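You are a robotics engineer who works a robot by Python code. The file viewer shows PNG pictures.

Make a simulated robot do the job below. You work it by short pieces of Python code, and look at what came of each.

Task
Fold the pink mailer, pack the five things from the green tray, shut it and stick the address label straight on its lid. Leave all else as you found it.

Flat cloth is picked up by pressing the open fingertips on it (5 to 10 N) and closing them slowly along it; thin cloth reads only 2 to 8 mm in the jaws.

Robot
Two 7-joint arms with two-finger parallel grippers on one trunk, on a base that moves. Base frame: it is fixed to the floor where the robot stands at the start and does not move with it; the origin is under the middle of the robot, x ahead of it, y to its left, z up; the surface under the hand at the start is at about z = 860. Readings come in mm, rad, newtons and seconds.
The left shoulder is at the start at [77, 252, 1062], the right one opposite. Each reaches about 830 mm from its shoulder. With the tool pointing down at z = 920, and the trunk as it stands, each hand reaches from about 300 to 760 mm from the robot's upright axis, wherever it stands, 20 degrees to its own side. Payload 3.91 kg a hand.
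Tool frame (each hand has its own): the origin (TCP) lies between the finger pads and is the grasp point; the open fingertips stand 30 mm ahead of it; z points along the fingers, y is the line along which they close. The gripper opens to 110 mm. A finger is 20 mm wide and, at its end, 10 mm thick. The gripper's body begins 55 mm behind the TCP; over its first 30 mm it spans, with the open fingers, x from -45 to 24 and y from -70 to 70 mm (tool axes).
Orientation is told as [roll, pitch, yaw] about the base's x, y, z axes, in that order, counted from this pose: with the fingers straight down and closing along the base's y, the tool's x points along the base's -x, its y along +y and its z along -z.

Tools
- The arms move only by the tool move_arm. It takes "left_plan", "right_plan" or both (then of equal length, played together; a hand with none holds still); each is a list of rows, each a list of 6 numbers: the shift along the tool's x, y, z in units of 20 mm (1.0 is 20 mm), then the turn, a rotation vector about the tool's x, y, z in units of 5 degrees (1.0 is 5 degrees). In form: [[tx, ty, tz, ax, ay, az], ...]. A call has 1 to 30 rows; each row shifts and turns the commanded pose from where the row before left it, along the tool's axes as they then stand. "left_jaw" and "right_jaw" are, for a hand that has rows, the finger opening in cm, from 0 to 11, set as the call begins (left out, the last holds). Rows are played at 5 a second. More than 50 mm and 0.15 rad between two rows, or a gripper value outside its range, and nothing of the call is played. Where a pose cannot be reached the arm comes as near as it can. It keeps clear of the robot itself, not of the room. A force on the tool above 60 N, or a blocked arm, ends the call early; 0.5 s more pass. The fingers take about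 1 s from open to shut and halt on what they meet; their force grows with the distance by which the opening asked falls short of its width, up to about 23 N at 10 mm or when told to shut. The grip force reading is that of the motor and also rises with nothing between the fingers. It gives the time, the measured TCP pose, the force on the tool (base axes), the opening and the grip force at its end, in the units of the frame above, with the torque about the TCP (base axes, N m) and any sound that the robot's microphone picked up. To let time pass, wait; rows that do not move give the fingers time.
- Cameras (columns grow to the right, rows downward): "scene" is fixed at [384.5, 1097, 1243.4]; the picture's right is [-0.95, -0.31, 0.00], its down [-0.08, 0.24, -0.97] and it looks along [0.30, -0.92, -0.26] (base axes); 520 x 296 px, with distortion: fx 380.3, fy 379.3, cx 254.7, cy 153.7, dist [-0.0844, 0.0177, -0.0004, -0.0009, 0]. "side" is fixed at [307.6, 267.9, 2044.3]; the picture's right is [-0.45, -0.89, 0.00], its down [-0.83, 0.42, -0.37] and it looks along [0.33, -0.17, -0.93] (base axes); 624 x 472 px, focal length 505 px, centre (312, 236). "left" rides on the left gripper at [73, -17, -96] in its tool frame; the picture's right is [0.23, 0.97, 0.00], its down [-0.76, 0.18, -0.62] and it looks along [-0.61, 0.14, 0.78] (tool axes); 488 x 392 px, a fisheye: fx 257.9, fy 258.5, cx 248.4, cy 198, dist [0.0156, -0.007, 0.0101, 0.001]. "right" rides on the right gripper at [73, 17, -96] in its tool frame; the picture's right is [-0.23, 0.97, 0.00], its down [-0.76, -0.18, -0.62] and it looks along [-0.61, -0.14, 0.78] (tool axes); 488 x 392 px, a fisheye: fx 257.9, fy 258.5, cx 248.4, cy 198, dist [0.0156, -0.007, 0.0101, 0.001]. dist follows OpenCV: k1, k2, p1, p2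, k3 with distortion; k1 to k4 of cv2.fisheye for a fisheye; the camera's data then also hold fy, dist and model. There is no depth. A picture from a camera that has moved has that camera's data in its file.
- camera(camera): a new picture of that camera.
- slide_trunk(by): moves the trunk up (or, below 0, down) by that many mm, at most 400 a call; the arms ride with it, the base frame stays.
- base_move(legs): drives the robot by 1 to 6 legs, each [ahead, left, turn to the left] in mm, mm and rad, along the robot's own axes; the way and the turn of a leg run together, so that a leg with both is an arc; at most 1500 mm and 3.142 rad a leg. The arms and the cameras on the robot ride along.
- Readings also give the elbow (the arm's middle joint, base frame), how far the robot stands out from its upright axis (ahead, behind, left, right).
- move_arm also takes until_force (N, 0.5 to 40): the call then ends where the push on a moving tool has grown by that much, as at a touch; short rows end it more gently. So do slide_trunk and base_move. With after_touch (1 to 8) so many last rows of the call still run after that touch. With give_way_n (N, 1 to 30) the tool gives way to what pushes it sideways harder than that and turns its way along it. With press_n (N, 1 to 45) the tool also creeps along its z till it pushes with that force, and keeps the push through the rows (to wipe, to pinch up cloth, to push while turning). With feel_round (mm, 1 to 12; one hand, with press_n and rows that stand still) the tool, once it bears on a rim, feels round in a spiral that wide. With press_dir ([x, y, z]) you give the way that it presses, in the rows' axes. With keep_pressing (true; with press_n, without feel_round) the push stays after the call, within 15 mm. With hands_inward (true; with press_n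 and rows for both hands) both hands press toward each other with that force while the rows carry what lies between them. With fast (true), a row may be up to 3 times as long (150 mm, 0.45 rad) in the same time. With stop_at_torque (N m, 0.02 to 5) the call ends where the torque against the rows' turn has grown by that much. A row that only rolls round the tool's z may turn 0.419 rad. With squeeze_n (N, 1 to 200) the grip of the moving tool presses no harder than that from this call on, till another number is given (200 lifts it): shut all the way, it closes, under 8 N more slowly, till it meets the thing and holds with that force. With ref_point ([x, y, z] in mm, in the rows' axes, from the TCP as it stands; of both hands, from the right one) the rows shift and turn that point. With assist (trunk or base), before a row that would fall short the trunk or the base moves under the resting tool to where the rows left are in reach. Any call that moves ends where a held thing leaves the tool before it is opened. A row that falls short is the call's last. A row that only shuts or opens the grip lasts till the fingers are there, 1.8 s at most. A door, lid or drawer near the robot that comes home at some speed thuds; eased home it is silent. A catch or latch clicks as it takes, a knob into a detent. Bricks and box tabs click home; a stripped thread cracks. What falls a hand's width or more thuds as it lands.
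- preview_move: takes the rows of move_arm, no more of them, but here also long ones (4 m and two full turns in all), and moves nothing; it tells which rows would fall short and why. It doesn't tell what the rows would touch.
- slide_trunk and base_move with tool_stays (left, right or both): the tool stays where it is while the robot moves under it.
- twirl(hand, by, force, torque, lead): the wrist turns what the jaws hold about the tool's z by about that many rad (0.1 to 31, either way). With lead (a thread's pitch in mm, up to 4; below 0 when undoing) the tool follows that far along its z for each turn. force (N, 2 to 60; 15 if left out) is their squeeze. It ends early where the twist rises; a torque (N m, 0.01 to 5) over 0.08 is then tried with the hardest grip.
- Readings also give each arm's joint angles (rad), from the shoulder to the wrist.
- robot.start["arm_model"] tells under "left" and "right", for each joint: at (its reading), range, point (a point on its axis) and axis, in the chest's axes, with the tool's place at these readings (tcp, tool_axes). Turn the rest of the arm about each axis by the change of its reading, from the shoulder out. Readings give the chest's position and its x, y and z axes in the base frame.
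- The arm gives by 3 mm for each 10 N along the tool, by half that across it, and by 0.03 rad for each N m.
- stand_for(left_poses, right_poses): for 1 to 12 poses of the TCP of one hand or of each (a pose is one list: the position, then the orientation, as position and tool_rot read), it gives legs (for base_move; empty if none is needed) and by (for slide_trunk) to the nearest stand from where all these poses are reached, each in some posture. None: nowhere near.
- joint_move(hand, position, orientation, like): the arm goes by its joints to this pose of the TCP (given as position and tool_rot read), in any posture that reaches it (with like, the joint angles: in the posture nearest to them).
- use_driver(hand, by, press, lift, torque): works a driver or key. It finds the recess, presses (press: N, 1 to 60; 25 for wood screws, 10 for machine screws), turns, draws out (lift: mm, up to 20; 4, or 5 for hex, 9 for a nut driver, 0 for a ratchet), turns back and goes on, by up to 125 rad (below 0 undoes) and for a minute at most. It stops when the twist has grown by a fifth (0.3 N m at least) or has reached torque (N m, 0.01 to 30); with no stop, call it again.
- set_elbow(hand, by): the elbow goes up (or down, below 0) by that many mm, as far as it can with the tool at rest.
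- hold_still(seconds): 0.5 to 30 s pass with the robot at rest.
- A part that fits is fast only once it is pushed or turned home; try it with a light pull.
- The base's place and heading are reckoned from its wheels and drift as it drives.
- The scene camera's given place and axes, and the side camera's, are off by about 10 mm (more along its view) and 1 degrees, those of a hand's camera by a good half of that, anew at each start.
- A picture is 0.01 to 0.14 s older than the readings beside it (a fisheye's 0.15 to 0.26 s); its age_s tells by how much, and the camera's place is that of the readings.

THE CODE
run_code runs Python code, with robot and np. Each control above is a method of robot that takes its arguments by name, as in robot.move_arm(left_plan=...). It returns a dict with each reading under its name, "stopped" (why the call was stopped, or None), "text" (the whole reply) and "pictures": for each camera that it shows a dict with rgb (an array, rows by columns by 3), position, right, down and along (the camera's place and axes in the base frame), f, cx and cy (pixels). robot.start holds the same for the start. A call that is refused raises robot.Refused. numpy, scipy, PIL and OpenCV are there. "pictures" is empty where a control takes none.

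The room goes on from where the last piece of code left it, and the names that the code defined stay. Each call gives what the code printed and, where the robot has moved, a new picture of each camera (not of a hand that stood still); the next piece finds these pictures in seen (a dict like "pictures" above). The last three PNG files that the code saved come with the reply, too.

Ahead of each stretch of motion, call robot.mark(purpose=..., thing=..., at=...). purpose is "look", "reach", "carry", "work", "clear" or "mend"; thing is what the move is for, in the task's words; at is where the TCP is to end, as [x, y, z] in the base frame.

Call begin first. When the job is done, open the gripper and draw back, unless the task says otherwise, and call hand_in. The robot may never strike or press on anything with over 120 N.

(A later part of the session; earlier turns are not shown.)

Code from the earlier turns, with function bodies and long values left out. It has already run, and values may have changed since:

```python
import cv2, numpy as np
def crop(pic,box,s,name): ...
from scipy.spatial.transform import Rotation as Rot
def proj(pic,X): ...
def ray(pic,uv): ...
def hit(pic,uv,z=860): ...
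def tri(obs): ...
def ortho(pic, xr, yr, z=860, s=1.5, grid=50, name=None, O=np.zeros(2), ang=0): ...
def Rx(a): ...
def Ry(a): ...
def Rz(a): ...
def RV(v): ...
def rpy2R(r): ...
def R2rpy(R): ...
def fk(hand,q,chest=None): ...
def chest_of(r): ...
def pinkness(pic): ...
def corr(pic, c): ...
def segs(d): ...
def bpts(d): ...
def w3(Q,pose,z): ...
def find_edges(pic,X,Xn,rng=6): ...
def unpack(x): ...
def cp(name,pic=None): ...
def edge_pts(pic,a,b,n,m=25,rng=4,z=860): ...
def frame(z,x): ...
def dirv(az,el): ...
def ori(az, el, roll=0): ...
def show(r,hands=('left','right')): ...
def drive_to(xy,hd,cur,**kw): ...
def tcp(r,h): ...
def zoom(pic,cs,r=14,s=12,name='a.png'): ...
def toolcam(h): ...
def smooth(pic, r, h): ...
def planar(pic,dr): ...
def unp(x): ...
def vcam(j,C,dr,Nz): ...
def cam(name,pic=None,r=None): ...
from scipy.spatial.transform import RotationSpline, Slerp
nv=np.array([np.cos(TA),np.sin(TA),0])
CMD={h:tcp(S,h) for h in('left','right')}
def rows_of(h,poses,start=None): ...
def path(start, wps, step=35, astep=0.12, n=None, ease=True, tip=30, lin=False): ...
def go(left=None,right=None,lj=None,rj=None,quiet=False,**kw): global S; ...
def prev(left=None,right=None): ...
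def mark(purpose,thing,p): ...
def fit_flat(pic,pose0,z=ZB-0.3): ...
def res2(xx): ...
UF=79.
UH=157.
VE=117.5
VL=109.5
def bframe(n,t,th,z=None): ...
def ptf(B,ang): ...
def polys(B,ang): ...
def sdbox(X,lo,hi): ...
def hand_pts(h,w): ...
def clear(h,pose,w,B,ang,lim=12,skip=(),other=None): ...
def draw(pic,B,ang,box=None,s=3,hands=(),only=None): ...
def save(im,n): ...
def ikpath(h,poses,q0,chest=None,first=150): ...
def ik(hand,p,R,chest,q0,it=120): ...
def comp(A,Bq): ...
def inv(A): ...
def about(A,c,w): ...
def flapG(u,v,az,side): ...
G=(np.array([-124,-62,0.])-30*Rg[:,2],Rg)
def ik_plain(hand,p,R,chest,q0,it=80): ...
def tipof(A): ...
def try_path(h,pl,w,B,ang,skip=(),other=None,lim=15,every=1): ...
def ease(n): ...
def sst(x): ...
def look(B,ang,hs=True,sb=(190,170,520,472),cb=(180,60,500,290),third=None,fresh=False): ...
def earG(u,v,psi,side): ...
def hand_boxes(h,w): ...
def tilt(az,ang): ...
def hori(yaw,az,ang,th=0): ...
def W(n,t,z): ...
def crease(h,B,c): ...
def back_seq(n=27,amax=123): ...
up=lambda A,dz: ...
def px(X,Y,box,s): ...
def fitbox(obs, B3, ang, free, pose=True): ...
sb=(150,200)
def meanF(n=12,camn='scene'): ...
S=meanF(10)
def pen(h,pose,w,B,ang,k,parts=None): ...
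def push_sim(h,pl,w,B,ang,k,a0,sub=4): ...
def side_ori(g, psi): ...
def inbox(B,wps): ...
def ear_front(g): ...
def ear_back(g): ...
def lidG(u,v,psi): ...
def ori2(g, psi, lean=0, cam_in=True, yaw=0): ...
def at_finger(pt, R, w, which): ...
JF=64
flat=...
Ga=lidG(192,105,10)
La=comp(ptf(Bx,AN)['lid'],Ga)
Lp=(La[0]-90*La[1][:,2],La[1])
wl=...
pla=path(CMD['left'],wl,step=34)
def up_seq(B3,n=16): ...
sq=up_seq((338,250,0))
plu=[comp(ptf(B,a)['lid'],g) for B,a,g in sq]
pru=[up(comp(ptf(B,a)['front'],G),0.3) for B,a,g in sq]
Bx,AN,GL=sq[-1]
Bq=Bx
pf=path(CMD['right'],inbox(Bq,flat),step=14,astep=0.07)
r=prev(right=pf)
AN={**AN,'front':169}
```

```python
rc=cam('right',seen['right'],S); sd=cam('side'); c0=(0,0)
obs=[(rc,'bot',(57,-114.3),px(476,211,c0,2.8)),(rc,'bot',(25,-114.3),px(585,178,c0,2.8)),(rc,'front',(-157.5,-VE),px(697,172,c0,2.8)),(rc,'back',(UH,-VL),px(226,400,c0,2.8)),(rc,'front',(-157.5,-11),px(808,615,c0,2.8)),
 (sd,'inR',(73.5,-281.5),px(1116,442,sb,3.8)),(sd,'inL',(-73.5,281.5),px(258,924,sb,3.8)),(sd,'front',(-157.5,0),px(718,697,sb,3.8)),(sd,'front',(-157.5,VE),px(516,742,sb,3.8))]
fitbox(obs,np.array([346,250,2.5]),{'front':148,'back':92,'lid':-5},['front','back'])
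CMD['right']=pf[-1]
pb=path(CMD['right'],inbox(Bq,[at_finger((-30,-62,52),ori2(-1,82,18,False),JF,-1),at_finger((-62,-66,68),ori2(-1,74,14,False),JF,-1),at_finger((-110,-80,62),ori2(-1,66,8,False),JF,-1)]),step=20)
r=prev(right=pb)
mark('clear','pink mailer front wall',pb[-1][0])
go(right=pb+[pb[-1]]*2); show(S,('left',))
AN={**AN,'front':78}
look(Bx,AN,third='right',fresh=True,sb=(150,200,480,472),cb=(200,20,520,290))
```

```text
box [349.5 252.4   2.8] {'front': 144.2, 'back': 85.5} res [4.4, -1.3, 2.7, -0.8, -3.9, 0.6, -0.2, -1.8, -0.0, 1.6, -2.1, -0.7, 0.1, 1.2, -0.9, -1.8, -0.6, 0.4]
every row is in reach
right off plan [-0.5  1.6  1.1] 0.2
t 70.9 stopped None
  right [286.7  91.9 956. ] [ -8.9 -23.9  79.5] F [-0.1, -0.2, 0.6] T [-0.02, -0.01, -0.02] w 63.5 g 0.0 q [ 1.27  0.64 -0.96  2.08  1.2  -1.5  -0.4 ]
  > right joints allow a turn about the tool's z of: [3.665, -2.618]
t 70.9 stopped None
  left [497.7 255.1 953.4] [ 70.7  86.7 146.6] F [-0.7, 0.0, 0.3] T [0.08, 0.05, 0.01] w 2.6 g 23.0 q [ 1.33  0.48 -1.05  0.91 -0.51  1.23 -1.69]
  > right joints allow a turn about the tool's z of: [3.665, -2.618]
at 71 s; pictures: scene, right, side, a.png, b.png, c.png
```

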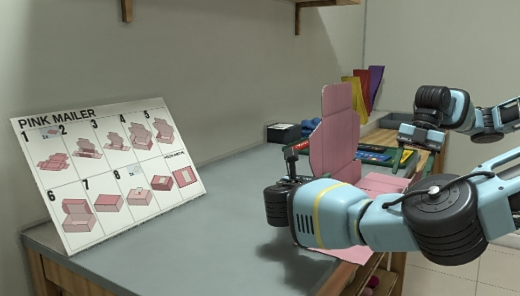

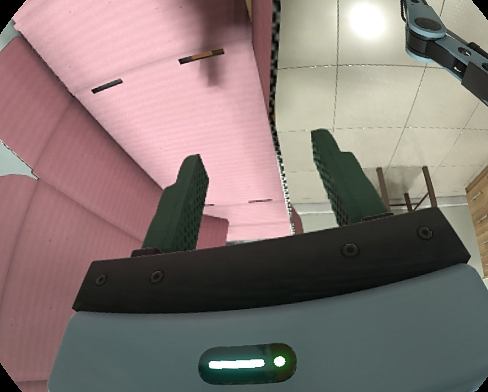

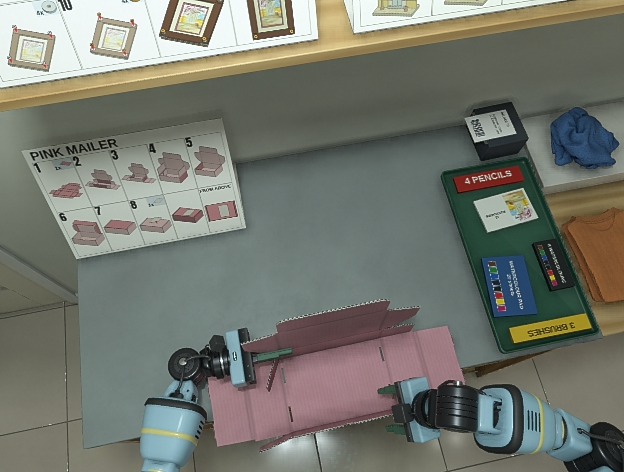

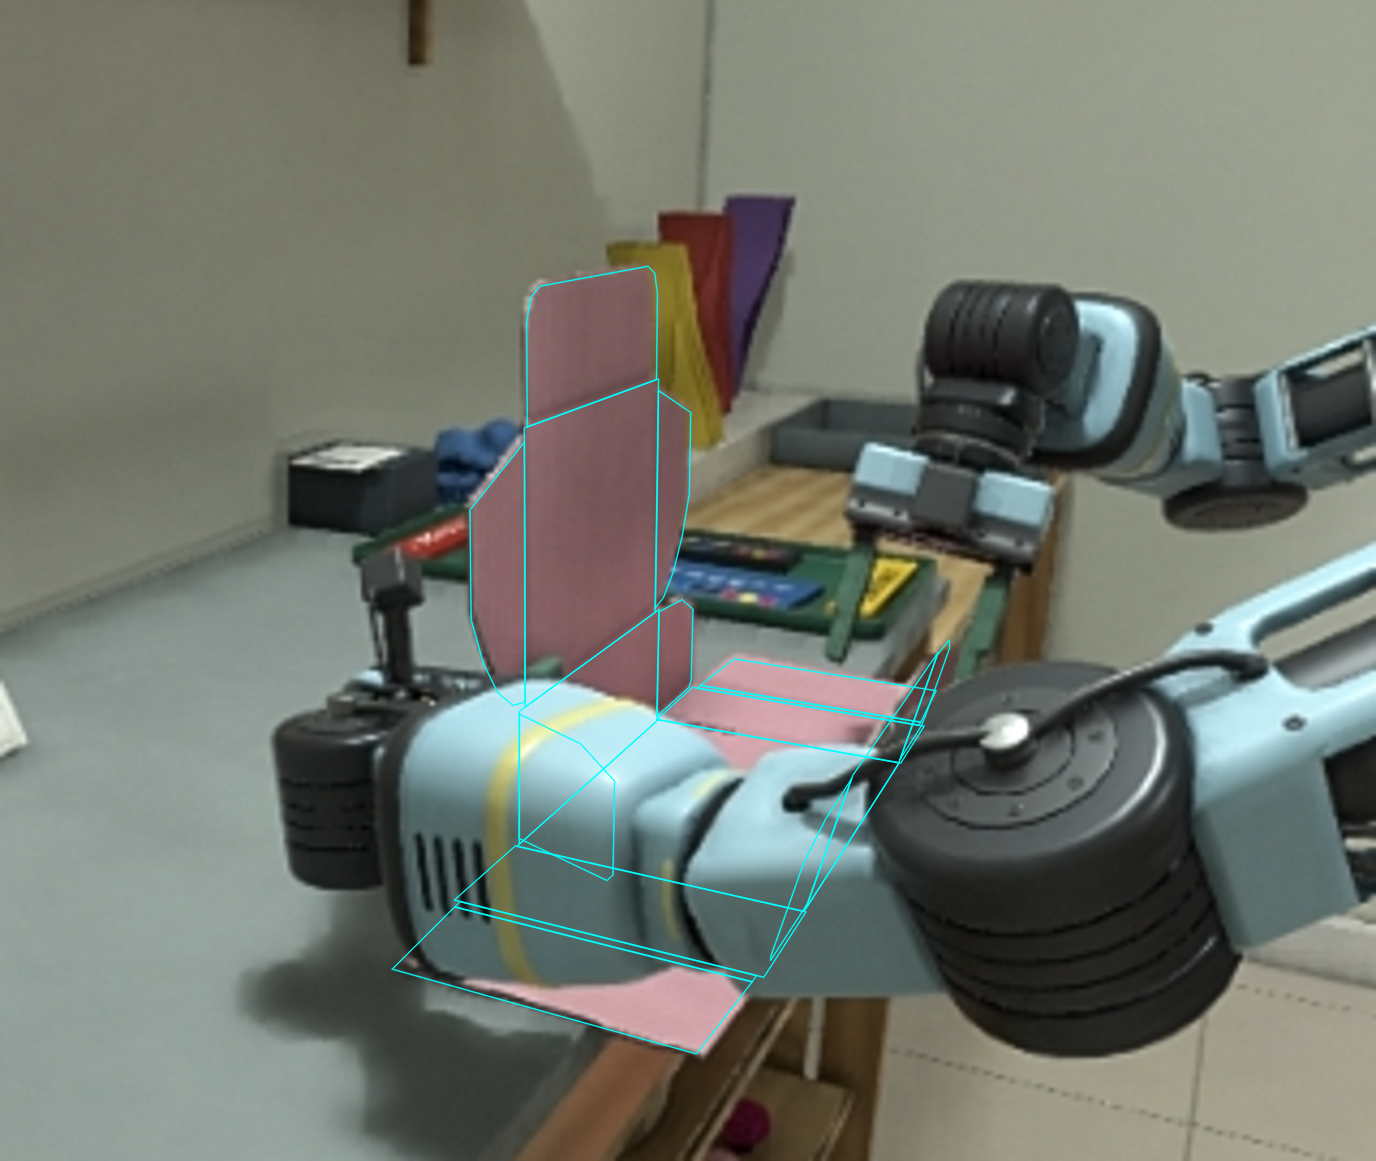

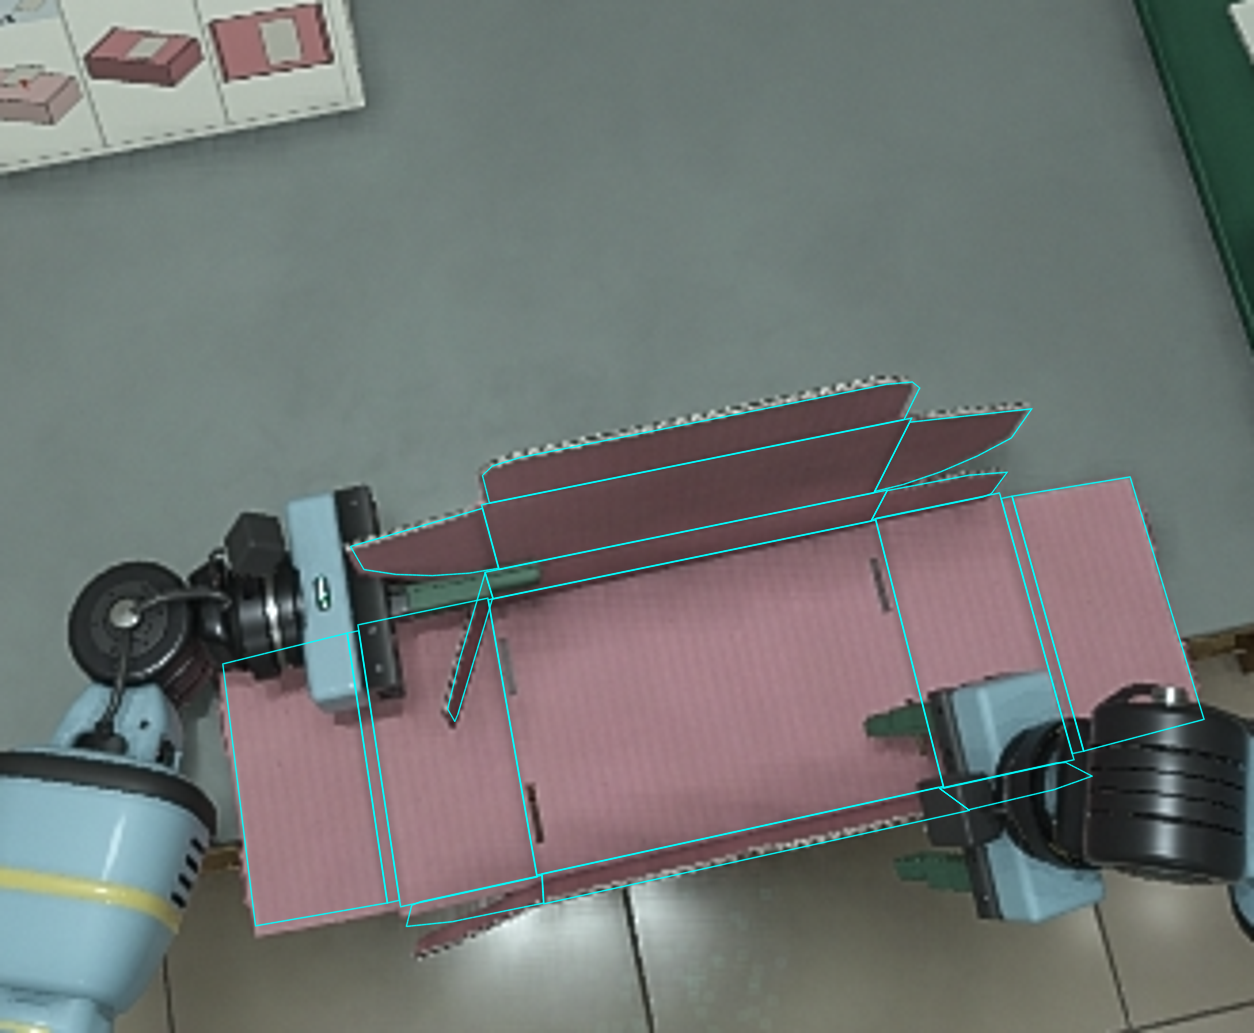

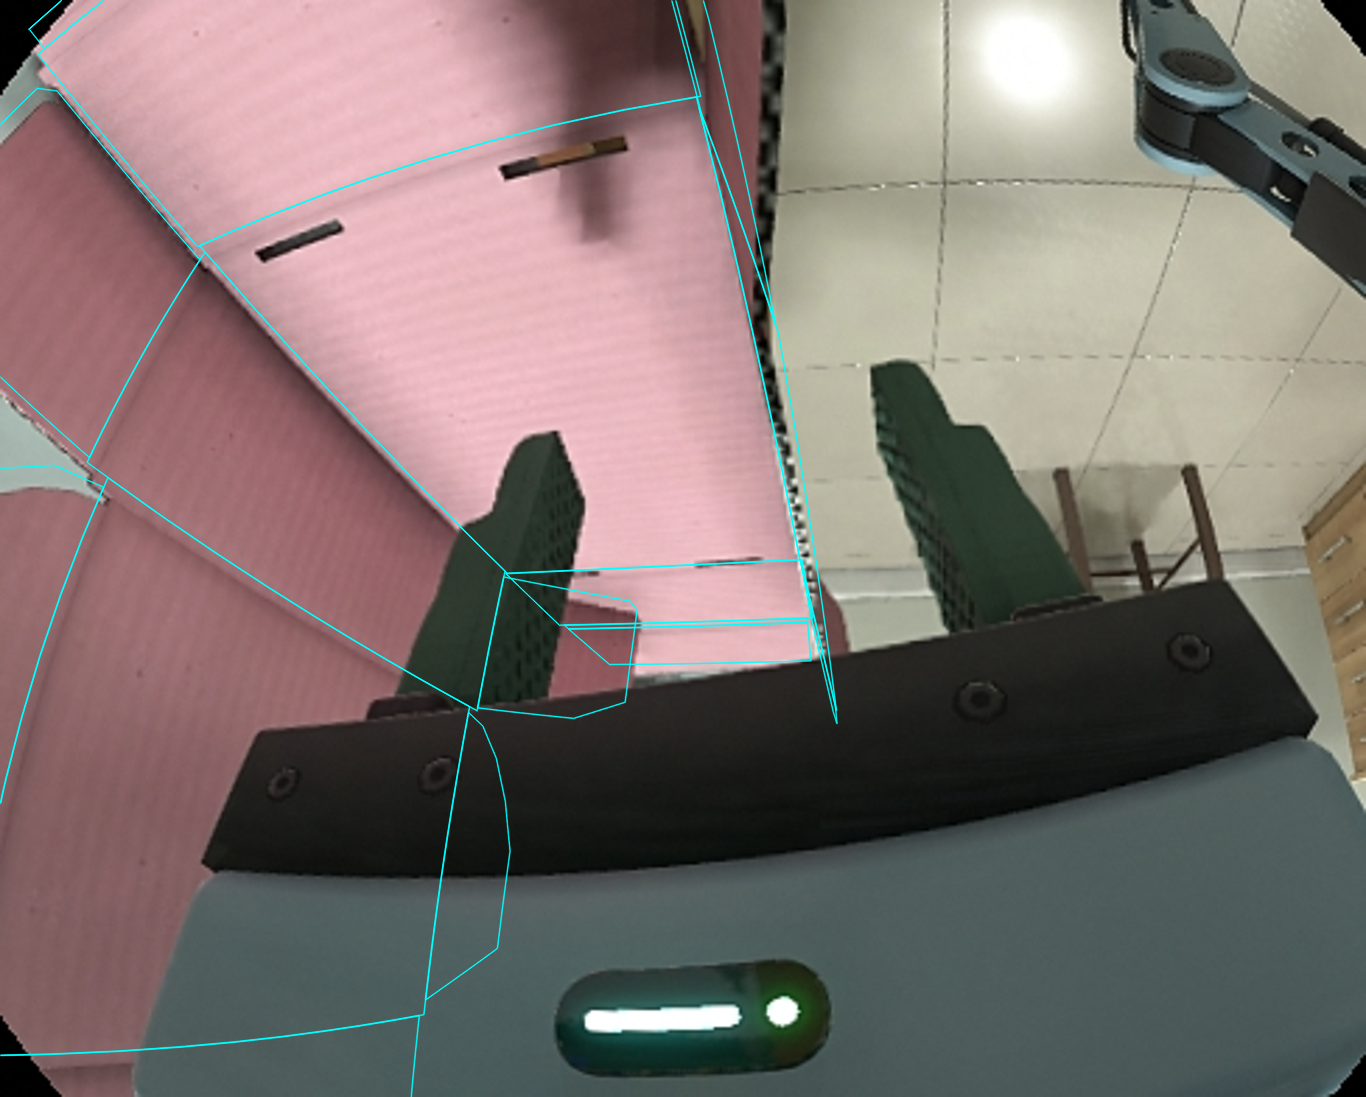

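```python
rc=cam('right',seen['right'],S); sd=cam('side')
obs=[(rc,'bot',(57,-114.3),px(260,256,c0,2.8)),(rc,'bot',(25,-114.3),px(341,226,c0,2.8)),(rc,'bot',(-25,-114.3),px(503,173,c0,2.8)),(rc,'bot',(-57,-114.3),px(626,143,c0,2.8)),(rc,'bot',(-41,114.3),px(728,562,c0,2.8)),
 (sd,'inL',(-73.5,281.5),px(257,934,sb,3.8)),(sd,'inR',(73.5,-281.5),px(1130,478,sb,3.8)),(sd,'front',(-157.5,VE),px(541,904,sb,3.8)),(sd,'front',(-157.5,-60),px(850,832,sb,3.8)),(sd,'efL',(-139,192.5),px(417,957,sb,3.8)),(sd,'efL',(-87,192.5),px(412,936,sb,3.8))]
fitbox(obs,np.array([336.5,250,0]),{'front':82,'back':88,'efL':-12},['front','efL'])
Bx=bframe(336.5,250,0.0)
ims=[]
for f,e in((80,-10),(83,-15)):
    ims.append(draw(rc,Bx,{'front':f,'back':88.5,'efR':e,'efL':e,'ebL':63},(200,0,340,260),4.5,only=('front','efR','efL')))
save(np.hstack(ims),'c.png')
save(draw(sd,Bx,{'front':82,'back':88.5,'efR':-13,'efL':-13,'ebL':63},(200,340,470,472),5.5),'a.png')
```

```text
box [336.1 253.7   0.4] {'front': 79.9, 'efL': -11.0} res [2.4, -3.1, 1.7, -2.7, -0.9, -0.4, -2.2, 0.6, -0.0, -0.6, -1.8, -0.1, -1.8, -0.0, -0.9, 0.2, 2.8, -0.1, -2.4, -0.1, 0.4, 0.3]
at 71 s; pictures: c.png, a.png
```

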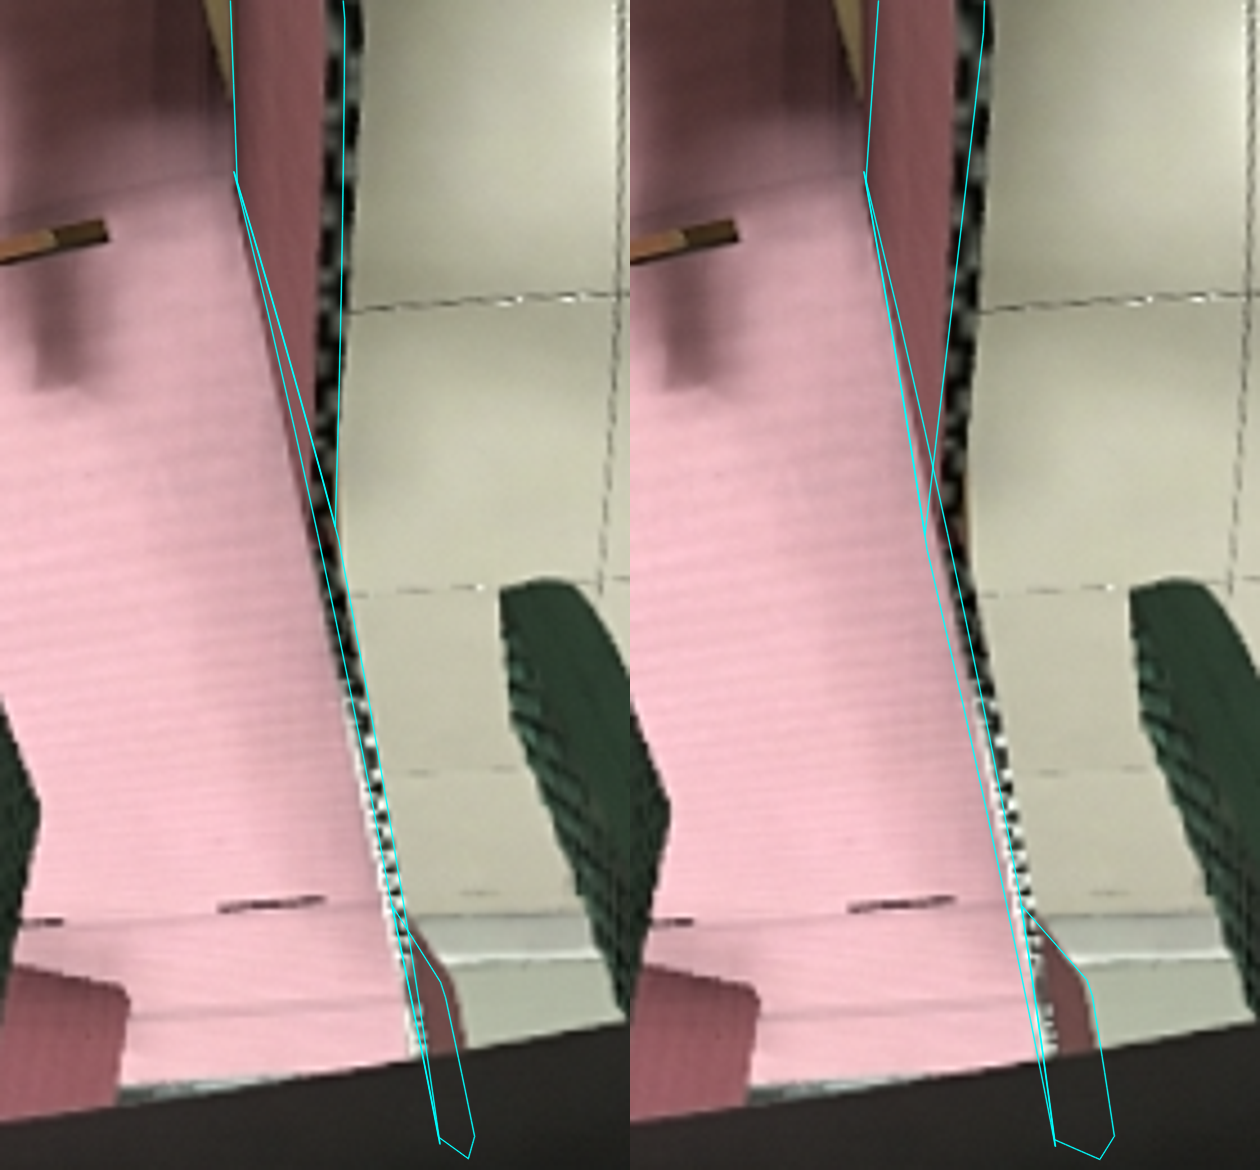

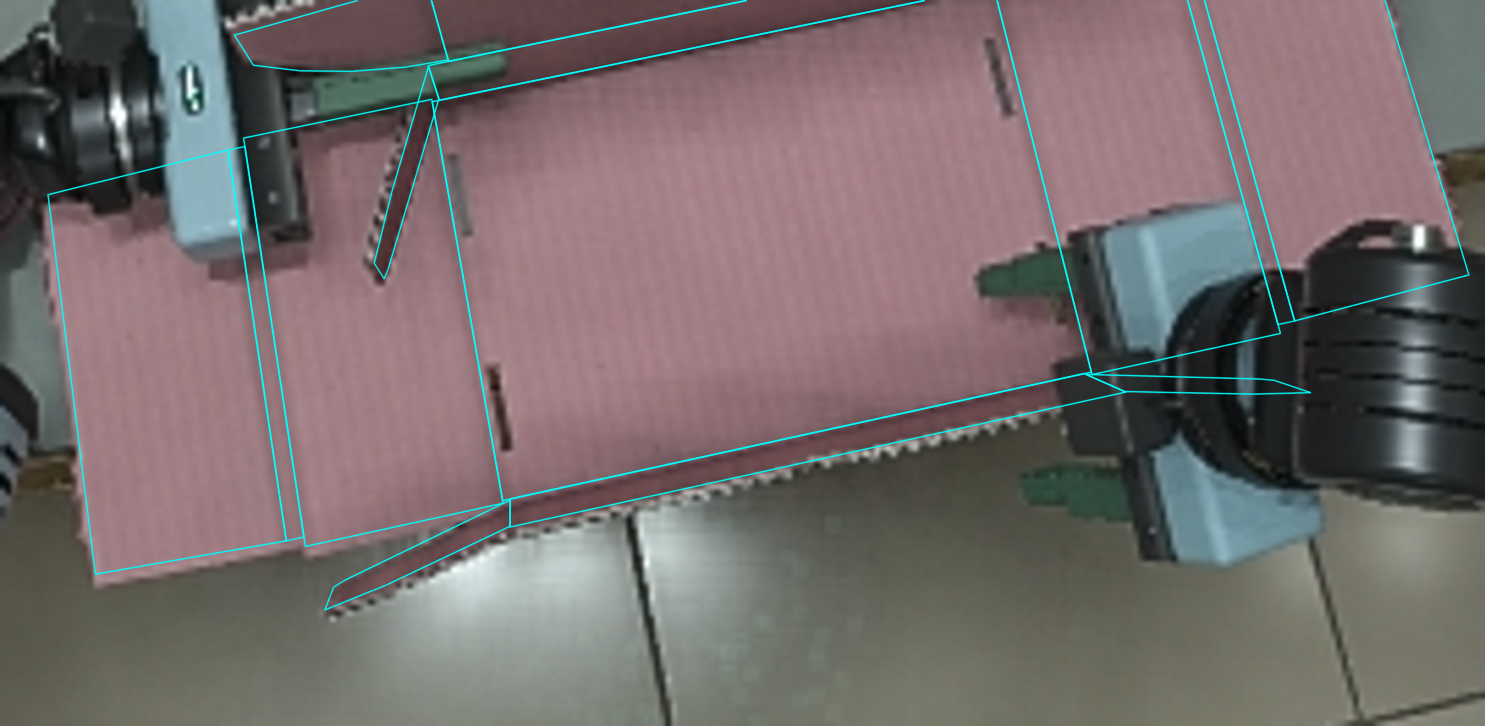

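```python
AN={'front':81.5,'back':88.5,'efR':-12,'efL':-12,'ebL':63}; Bq=Bx
JE=44
def ear_front_w(g,ci): return [((u,g*v,z),ori2(g,psi,ln,ci)) for u,v,z,psi,ln in((-136,168,46,66,4),(-100,170,44,66,0),(-76,160,44,66,0),(-73,118,44,68,0),(-62,92,44,70,0),(-60,72,44,72,0))]
w1=ear_front_w(-1,False)
pa=path(CMD['right'],inbox(Bq,[((-84,-100,96),ori2(-1,66,6,False)),((-128,-160,92),ori2(-1,66,4,False)),w1[0]]),step=30)
print([clear('right',pz,max(JE,64-20*(i+1)),Bq,AN,lim=8)[:1] for i,pz in enumerate(pa)])
pe1=path(pa[-1],inbox(Bq,w1[1:]),step=16); print(len(pa),len(pe1))
for f in(82,90):
    an=push_sim('right',pe1,JE,Bq,{**AN,'front':f},'efR',-12); print(f,an)
    print([clear('right',pz,JE,Bq,{**AN,'front':f,'efR':a},lim=4,skip=(('efR','f'),))[:1] for pz,a in zip(pe1,an)])
def ear_back_w(g,ci,w): return [at_finger((u,g*v,z),ori2(g,psi,ln,ci,g*yw),w,1) for u,v,z,psi,ln,yw in((98,208,50,32,0,10),(96,166,48,32,0,10),(72,166,46,36,3,12),(46,150,44,48,8,12),(34,120,42,58,13,10),(36,94,42,62,18,5),(43,79,42,64,20,0))]
w2=ear_back_w(-1,False,JE); A2={**AN,'front':82,'efR':84}
pm=path(pe1[-1],inbox(Bq,[((-62,-120,52),ori2(-1,66,0,False)),((-50,-175,54),ori2(-1,55,0,False)),((20,-210,54),ori2(-1,38,0,False,-8)),w2[0],w2[1]]),step=32)
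print([clear('right',pz,JE,Bq,A2,lim=6)[:1] for pz in pm])
pe2=path(pm[-1],inbox(Bq,w2[2:]),step=16,astep=0.08); print(len(pm),len(pe2))
an=push_sim('right',pe2,JE,Bq,A2,'ebR',0); print(an)
print([clear('right',pz,JE,Bq,{**A2,'ebR':a},lim=8,skip=(('ebR','f'),))[:1] for pz,a in zip(pe2,an)])
r=prev(right=(pa+pe1)[1::2]+(pm+pe2)[1::2])
```

```text
[[], [], [], [], [], [], [(1, 'efR', 'f-')], [(1, 'efR', 'f-')]]
8 13
82 [-9, 1, 20, 33, 48, 57, 72, 94, 114, 179, 179, 179, 179]
[[], [], [], [], [], [], [], [], [(2, 'front', 'F+')], [(-4, 'front', 'F+')], [(-8, 'front', 'F+')], [(-8, 'front', 'F+')], [(-8, 'front', 'F+')]]
90 [-12, -7, 8, 24, 42, 53, 68, 94, 118, 128, 136, 141, 145]
[[], [], [], [], [], [], [], [], [], [], [(3, 'front', 'F+')], [(2, 'front', 'F+')], [(2, 'front', 'F+')]]
[[(-7, 'front', 'F+')], [(-6, 'front', 'F+')], [(0, 'efR', 'f-')], [], [], [], [], [], [], [], [], []]
12 12
[0, 7, 19, 35, 49, 65, 84, 101, 121, 136, 146, 149]
[[], [], [], [], [], [(0, 'efR', 'f+')], [(-4, 'efR', 'f+')], [(-7, 'efR', 'F+')], [(-7, 'efR', 'F+')], [(-5, 'efR', 'F+')], [(1, 'efR', 'F+')], [(2, 'efR', 'body')]]
every row is in reach
at 71 s; pictures: scene, side
```

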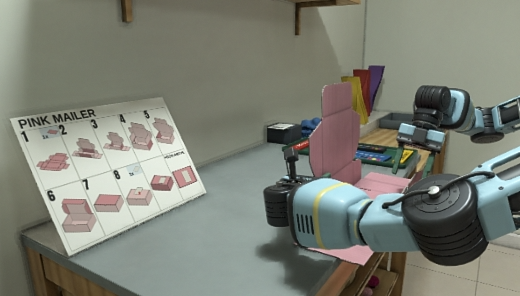

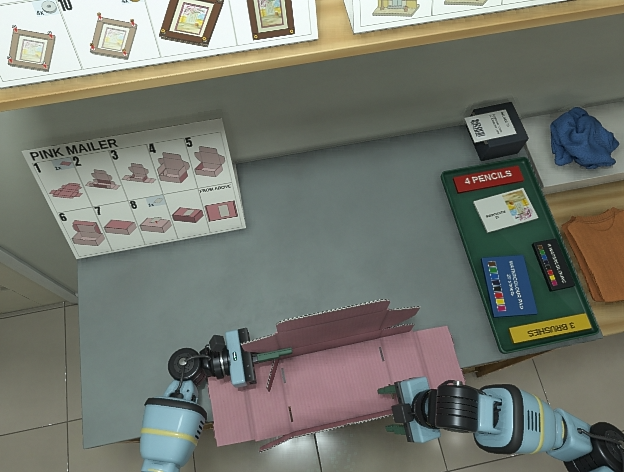

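```python
pm=path(CMD['right'],inbox(Bq,[((-74,-110,96),ori2(-1,64,6,False)),((-20,-185,88),ori2(-1,48,2,False,-5)),((50,-210,56),ori2(-1,34,0,False,-10)),w2[0],w2[1]]),step=34)
print([clear('right',pz,max(JE,64-20*(i+1)),Bq,AN,lim=8)[:1] for i,pz in enumerate(pm)])
pe2=path(pm[-1],inbox(Bq,w2[2:]),step=16,astep=0.08); print(len(pm),len(pe2))
an=push_sim('right',pe2,JE,Bq,AN,'ebR',0); print(an)
cl=[clear('right',pz,JE,Bq,{**AN,'ebR':a},lim=8,skip=(('ebR','f'),))[:1] for pz,a in zip(pe2,an)]; print(cl)
r=prev(right=pm+pe2); assert 'every row' in r['text'] and min([c[0][0] for c in cl if c]+[9])>2 and min([c[0][0] for pz in pm for c in [clear('right',pz,JE,Bq,AN)] if c]+[9])>2
mark('work','pink mailer back right ear',pe2[-1][0])
go(right=pm+pe2+[pe2[-1]]*3,rj=JE); show(S,('left',))
look(Bx,{**AN,'ebR':an[-1]},third='right',fresh=True,sb=(150,200,480,472),cb=(200,20,520,290))
```

```text
[[(8, 'front', 'f+')], [], [], [], [], [], [], [], [], [], []]
11 12
[0, 7, 19, 35, 49, 65, 84, 101, 121, 136, 146, 149]
[[], [], [], [], [], [], [], [], [], [], [], []]
every row is in reach
right off plan [-0.1  0.3 -0.6] 0.13
t 76.2 stopped None
  right [377.6  67.6 920.5] [-22.1 -24.4  85.4] F [-0.5, -0.6, -0.6] T [0.04, -0.01, -0.01] w 43.6 g 0.0 q [ 1.26  0.59 -0.98  1.82  1.03 -1.27 -0.66]
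  > right joints allow a turn about the tool's z of: [4.363, -2.443]
t 76.2 stopped None
  left [497.5 255.3 953. ] [ 70.8  86.6 146.6] F [0.9, 0.7, -0.1] T [0.0, 0.08, -0.03] w 2.4 g 22.9 q [ 1.34  0.48 -1.05  0.91 -0.51  1.24 -1.69]
  > right joints allow a turn about the tool's z of: [4.363, -2.443]
at 76 s; pictures: scene, right, side, a.png, b.png, c.png
```

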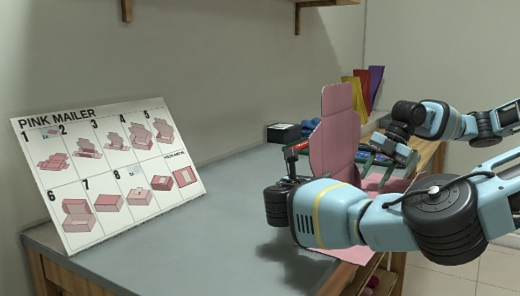

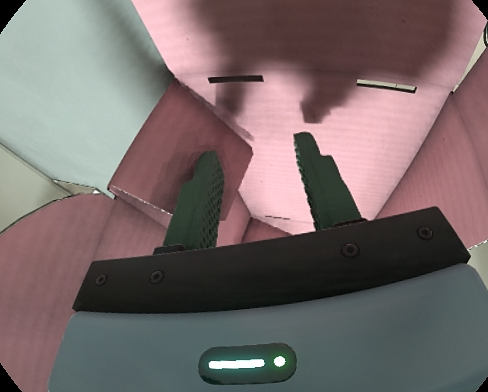

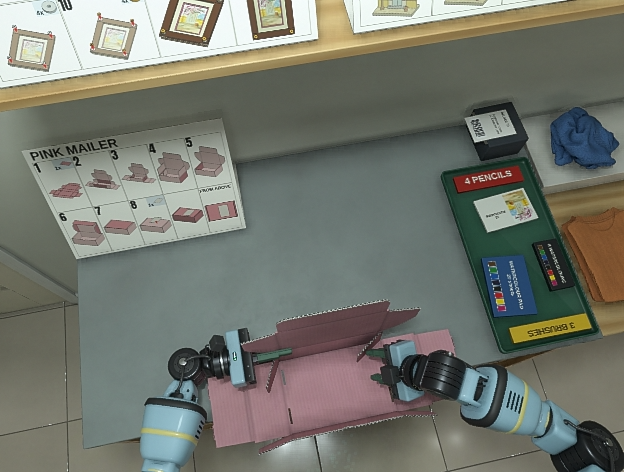

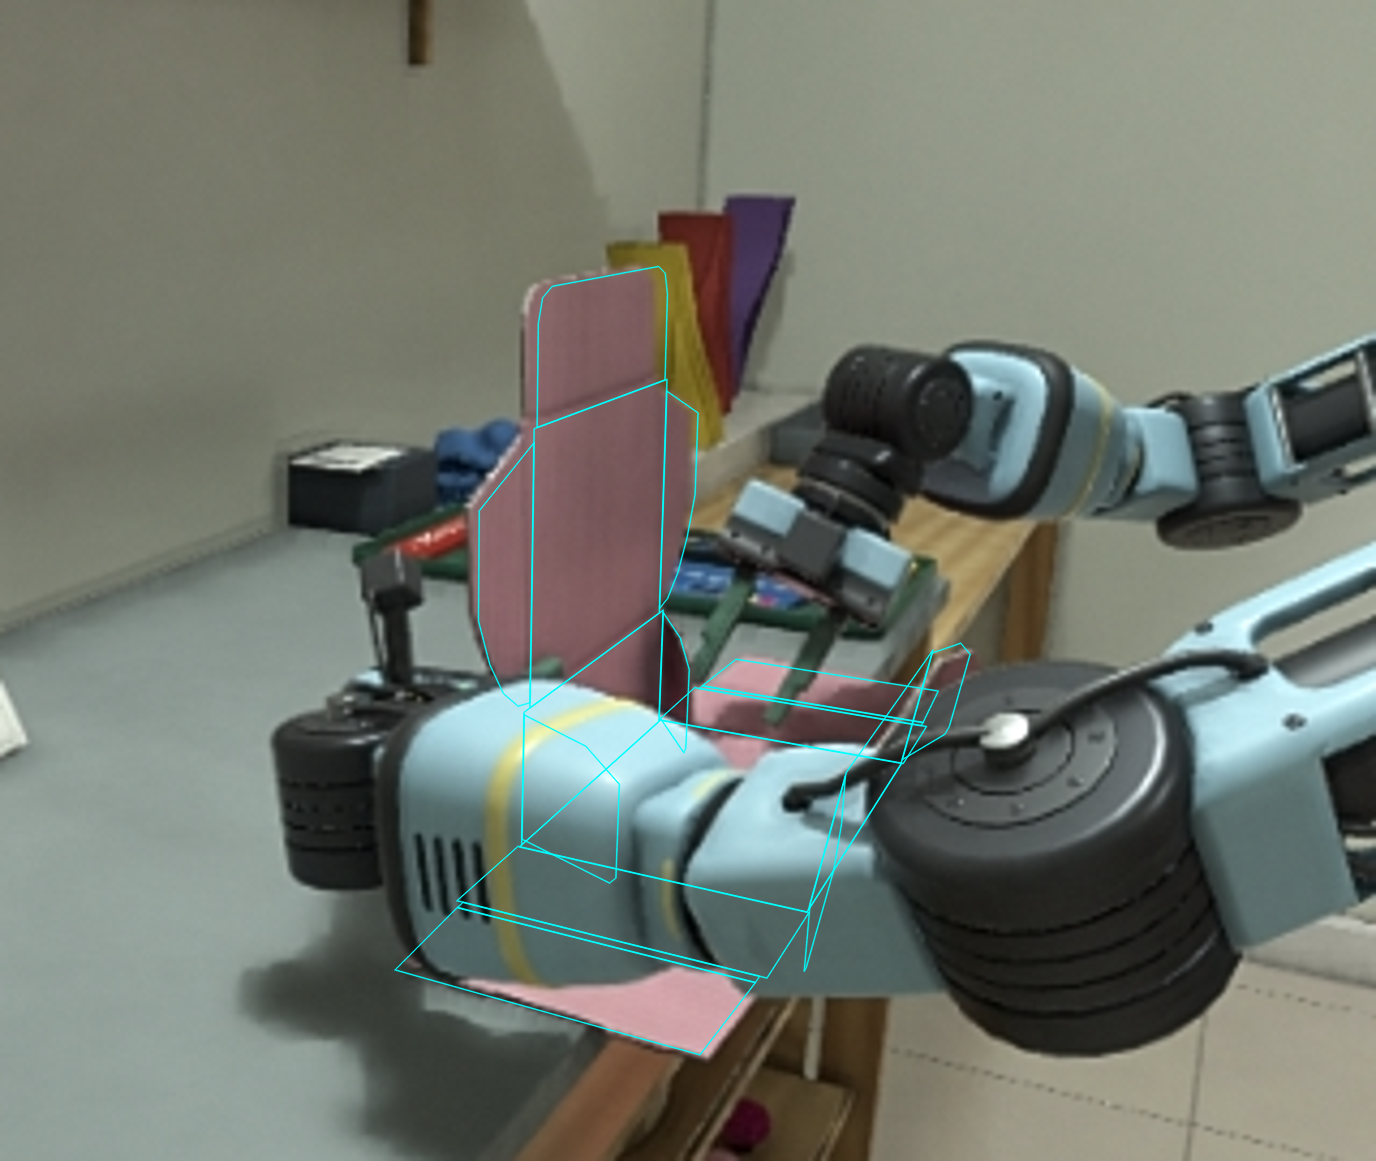

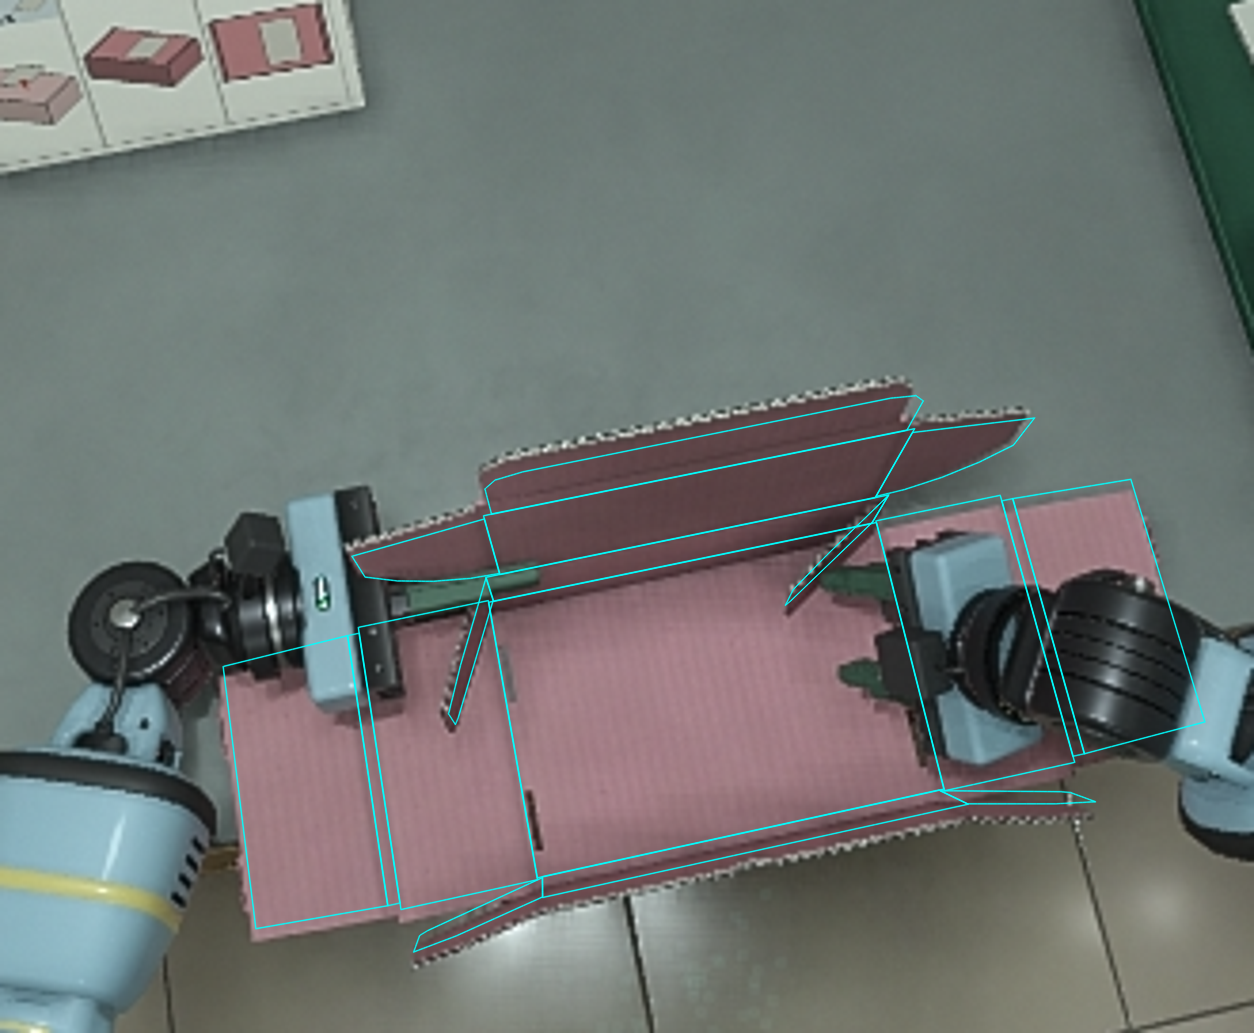

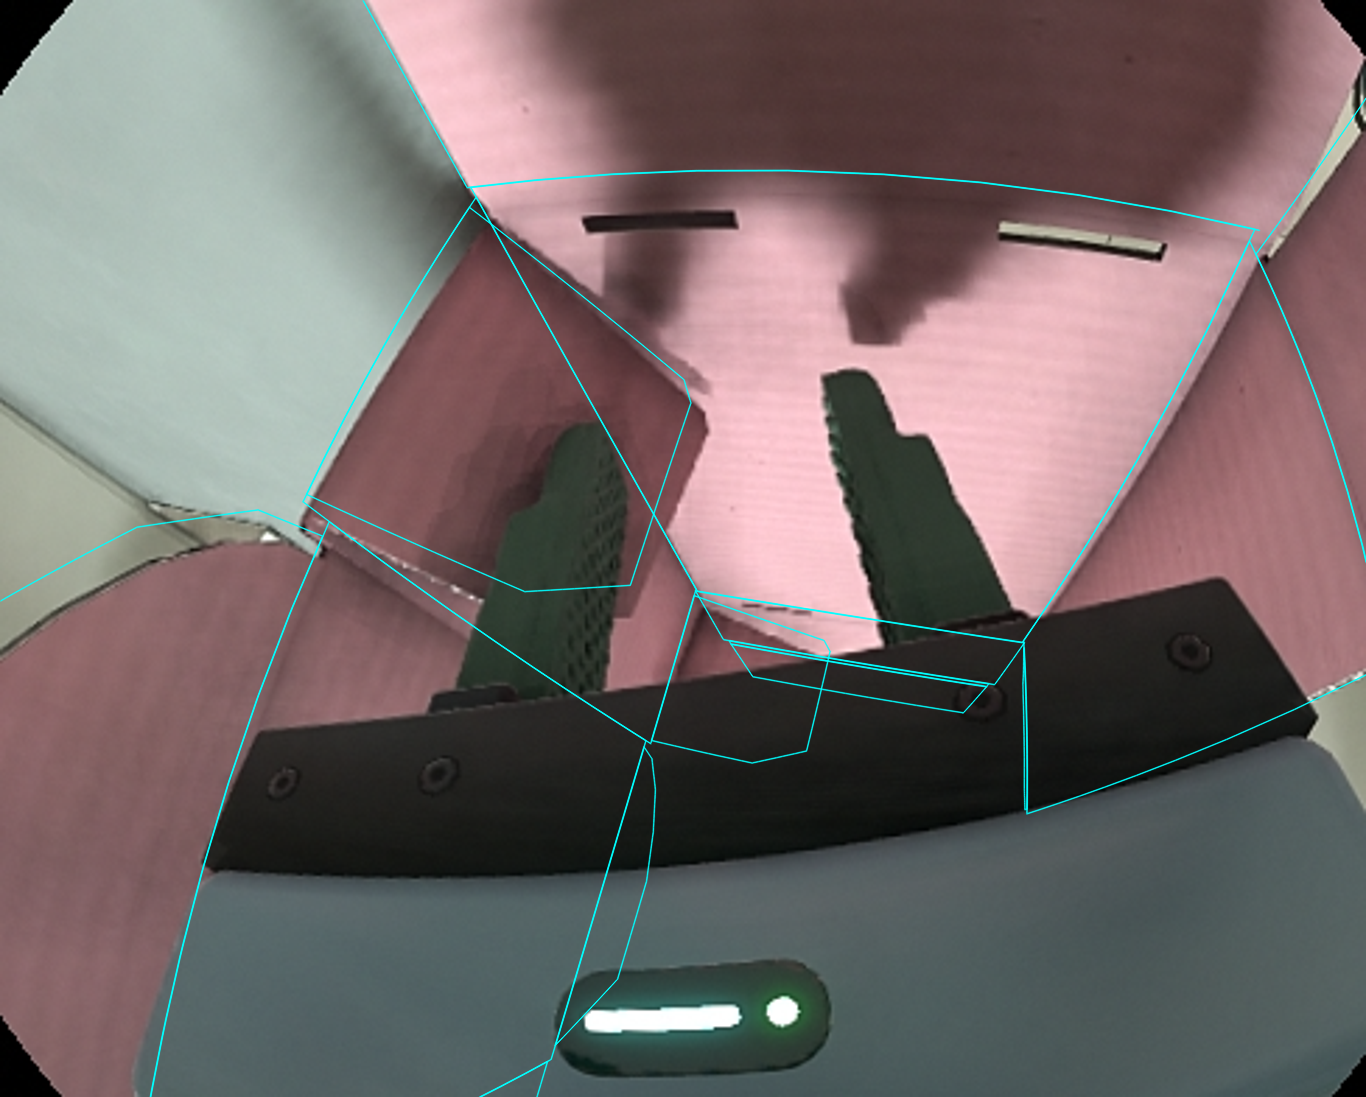

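```python
Bx=bframe(331.5,250,0); Bq=Bx
def ear_front_w(g,ci): return [((u,g*v,z),ori2(g,psi,ln,ci)) for u,v,z,psi,ln in((-142,170,46,66,4),(-100,170,44,66,0),(-77,160,44,66,0),(-74,118,44,68,0),(-62,92,44,70,0),(-60,72,44,72,0))]
w1=ear_front_w(-1,False); A2={**AN,'ebR':85,'back':86}
pa=path(CMD['right'],inbox(Bq,[((14,-125,44),ori2(-1,62,16,False)),((-15,-185,50),ori2(-1,62,10,False)),((-70,-212,50),ori2(-1,64,6,False)),((-138,-206,48),ori2(-1,66,4,False)),w1[0]]),step=34)
cl=[clear('right',pz,JE,Bq,{**A2,'ebR':max(85,147-25*i)},lim=8,skip=(('ebR','f'),) if i<4 else ())[:1] for i,pz in enumerate(pa)]; print(cl)
pe1=path(pa[-1],inbox(Bq,w1[1:]),step=16); print(len(pa),len(pe1))
L0=CMD['left']; pl=[(L0[0]+np.array([0,0,-1.6])*min(1,(i+1)/3)-4.5*nv*sst((i-4)/6),L0[1]) for i in range(12)]
r=prev(left=pl,right=pa+pe1); assert 'every row' in r['text'] and min([c[0][0] for c in cl if c]+[9])>2
mark('work','pink mailer front right ear',pe1[-1][0])
go(left=pl,right=pa+pe1+[pe1[-1]]*2)
AN={**AN,'front':89,'efR':146,'ebR':85,'back':87.5}
look(Bx,AN,third='right',fresh=True,sb=(150,200,480,472),cb=(200,20,520,290))
```

```text
[[], [], [], [], [], [], [], [], [(5, 'efR', 'f-')], [(6, 'efR', 'f-')], [(7, 'efR', 'f-')]]
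11 13
every row is in reach
left off plan [-1.5  0.4 -3.8] 0.76
right off plan [-1.9  0.7  1.4] 0.21
t 81.5 stopped None
  left [493.1 256.3 951.3] [ 70.5  86.6 146.2] F [1.7, 1.1, 0.1] T [-0.03, 0.06, -0.1] w 2.4 g 22.6 q [ 1.32  0.49 -1.05  0.93 -0.51  1.23 -1.68]
  right [302.9  98.1 935.2] [ -0.1 -17.8  75.8] F [-1.3, -0.1, 0.5] T [-0.04, -0.02, -0.04] w 43.7 g 0.4 q [ 1.34  0.54 -1.04  1.9   1.25 -1.61 -0.39]
  > left joints allow a turn about the tool's z of: [1.396, -5.236]
  > right joints allow a turn about the tool's z of: [3.491, -2.618]
at 82 s; pictures: scene, right, left, side, a.png, b.png, c.png
```

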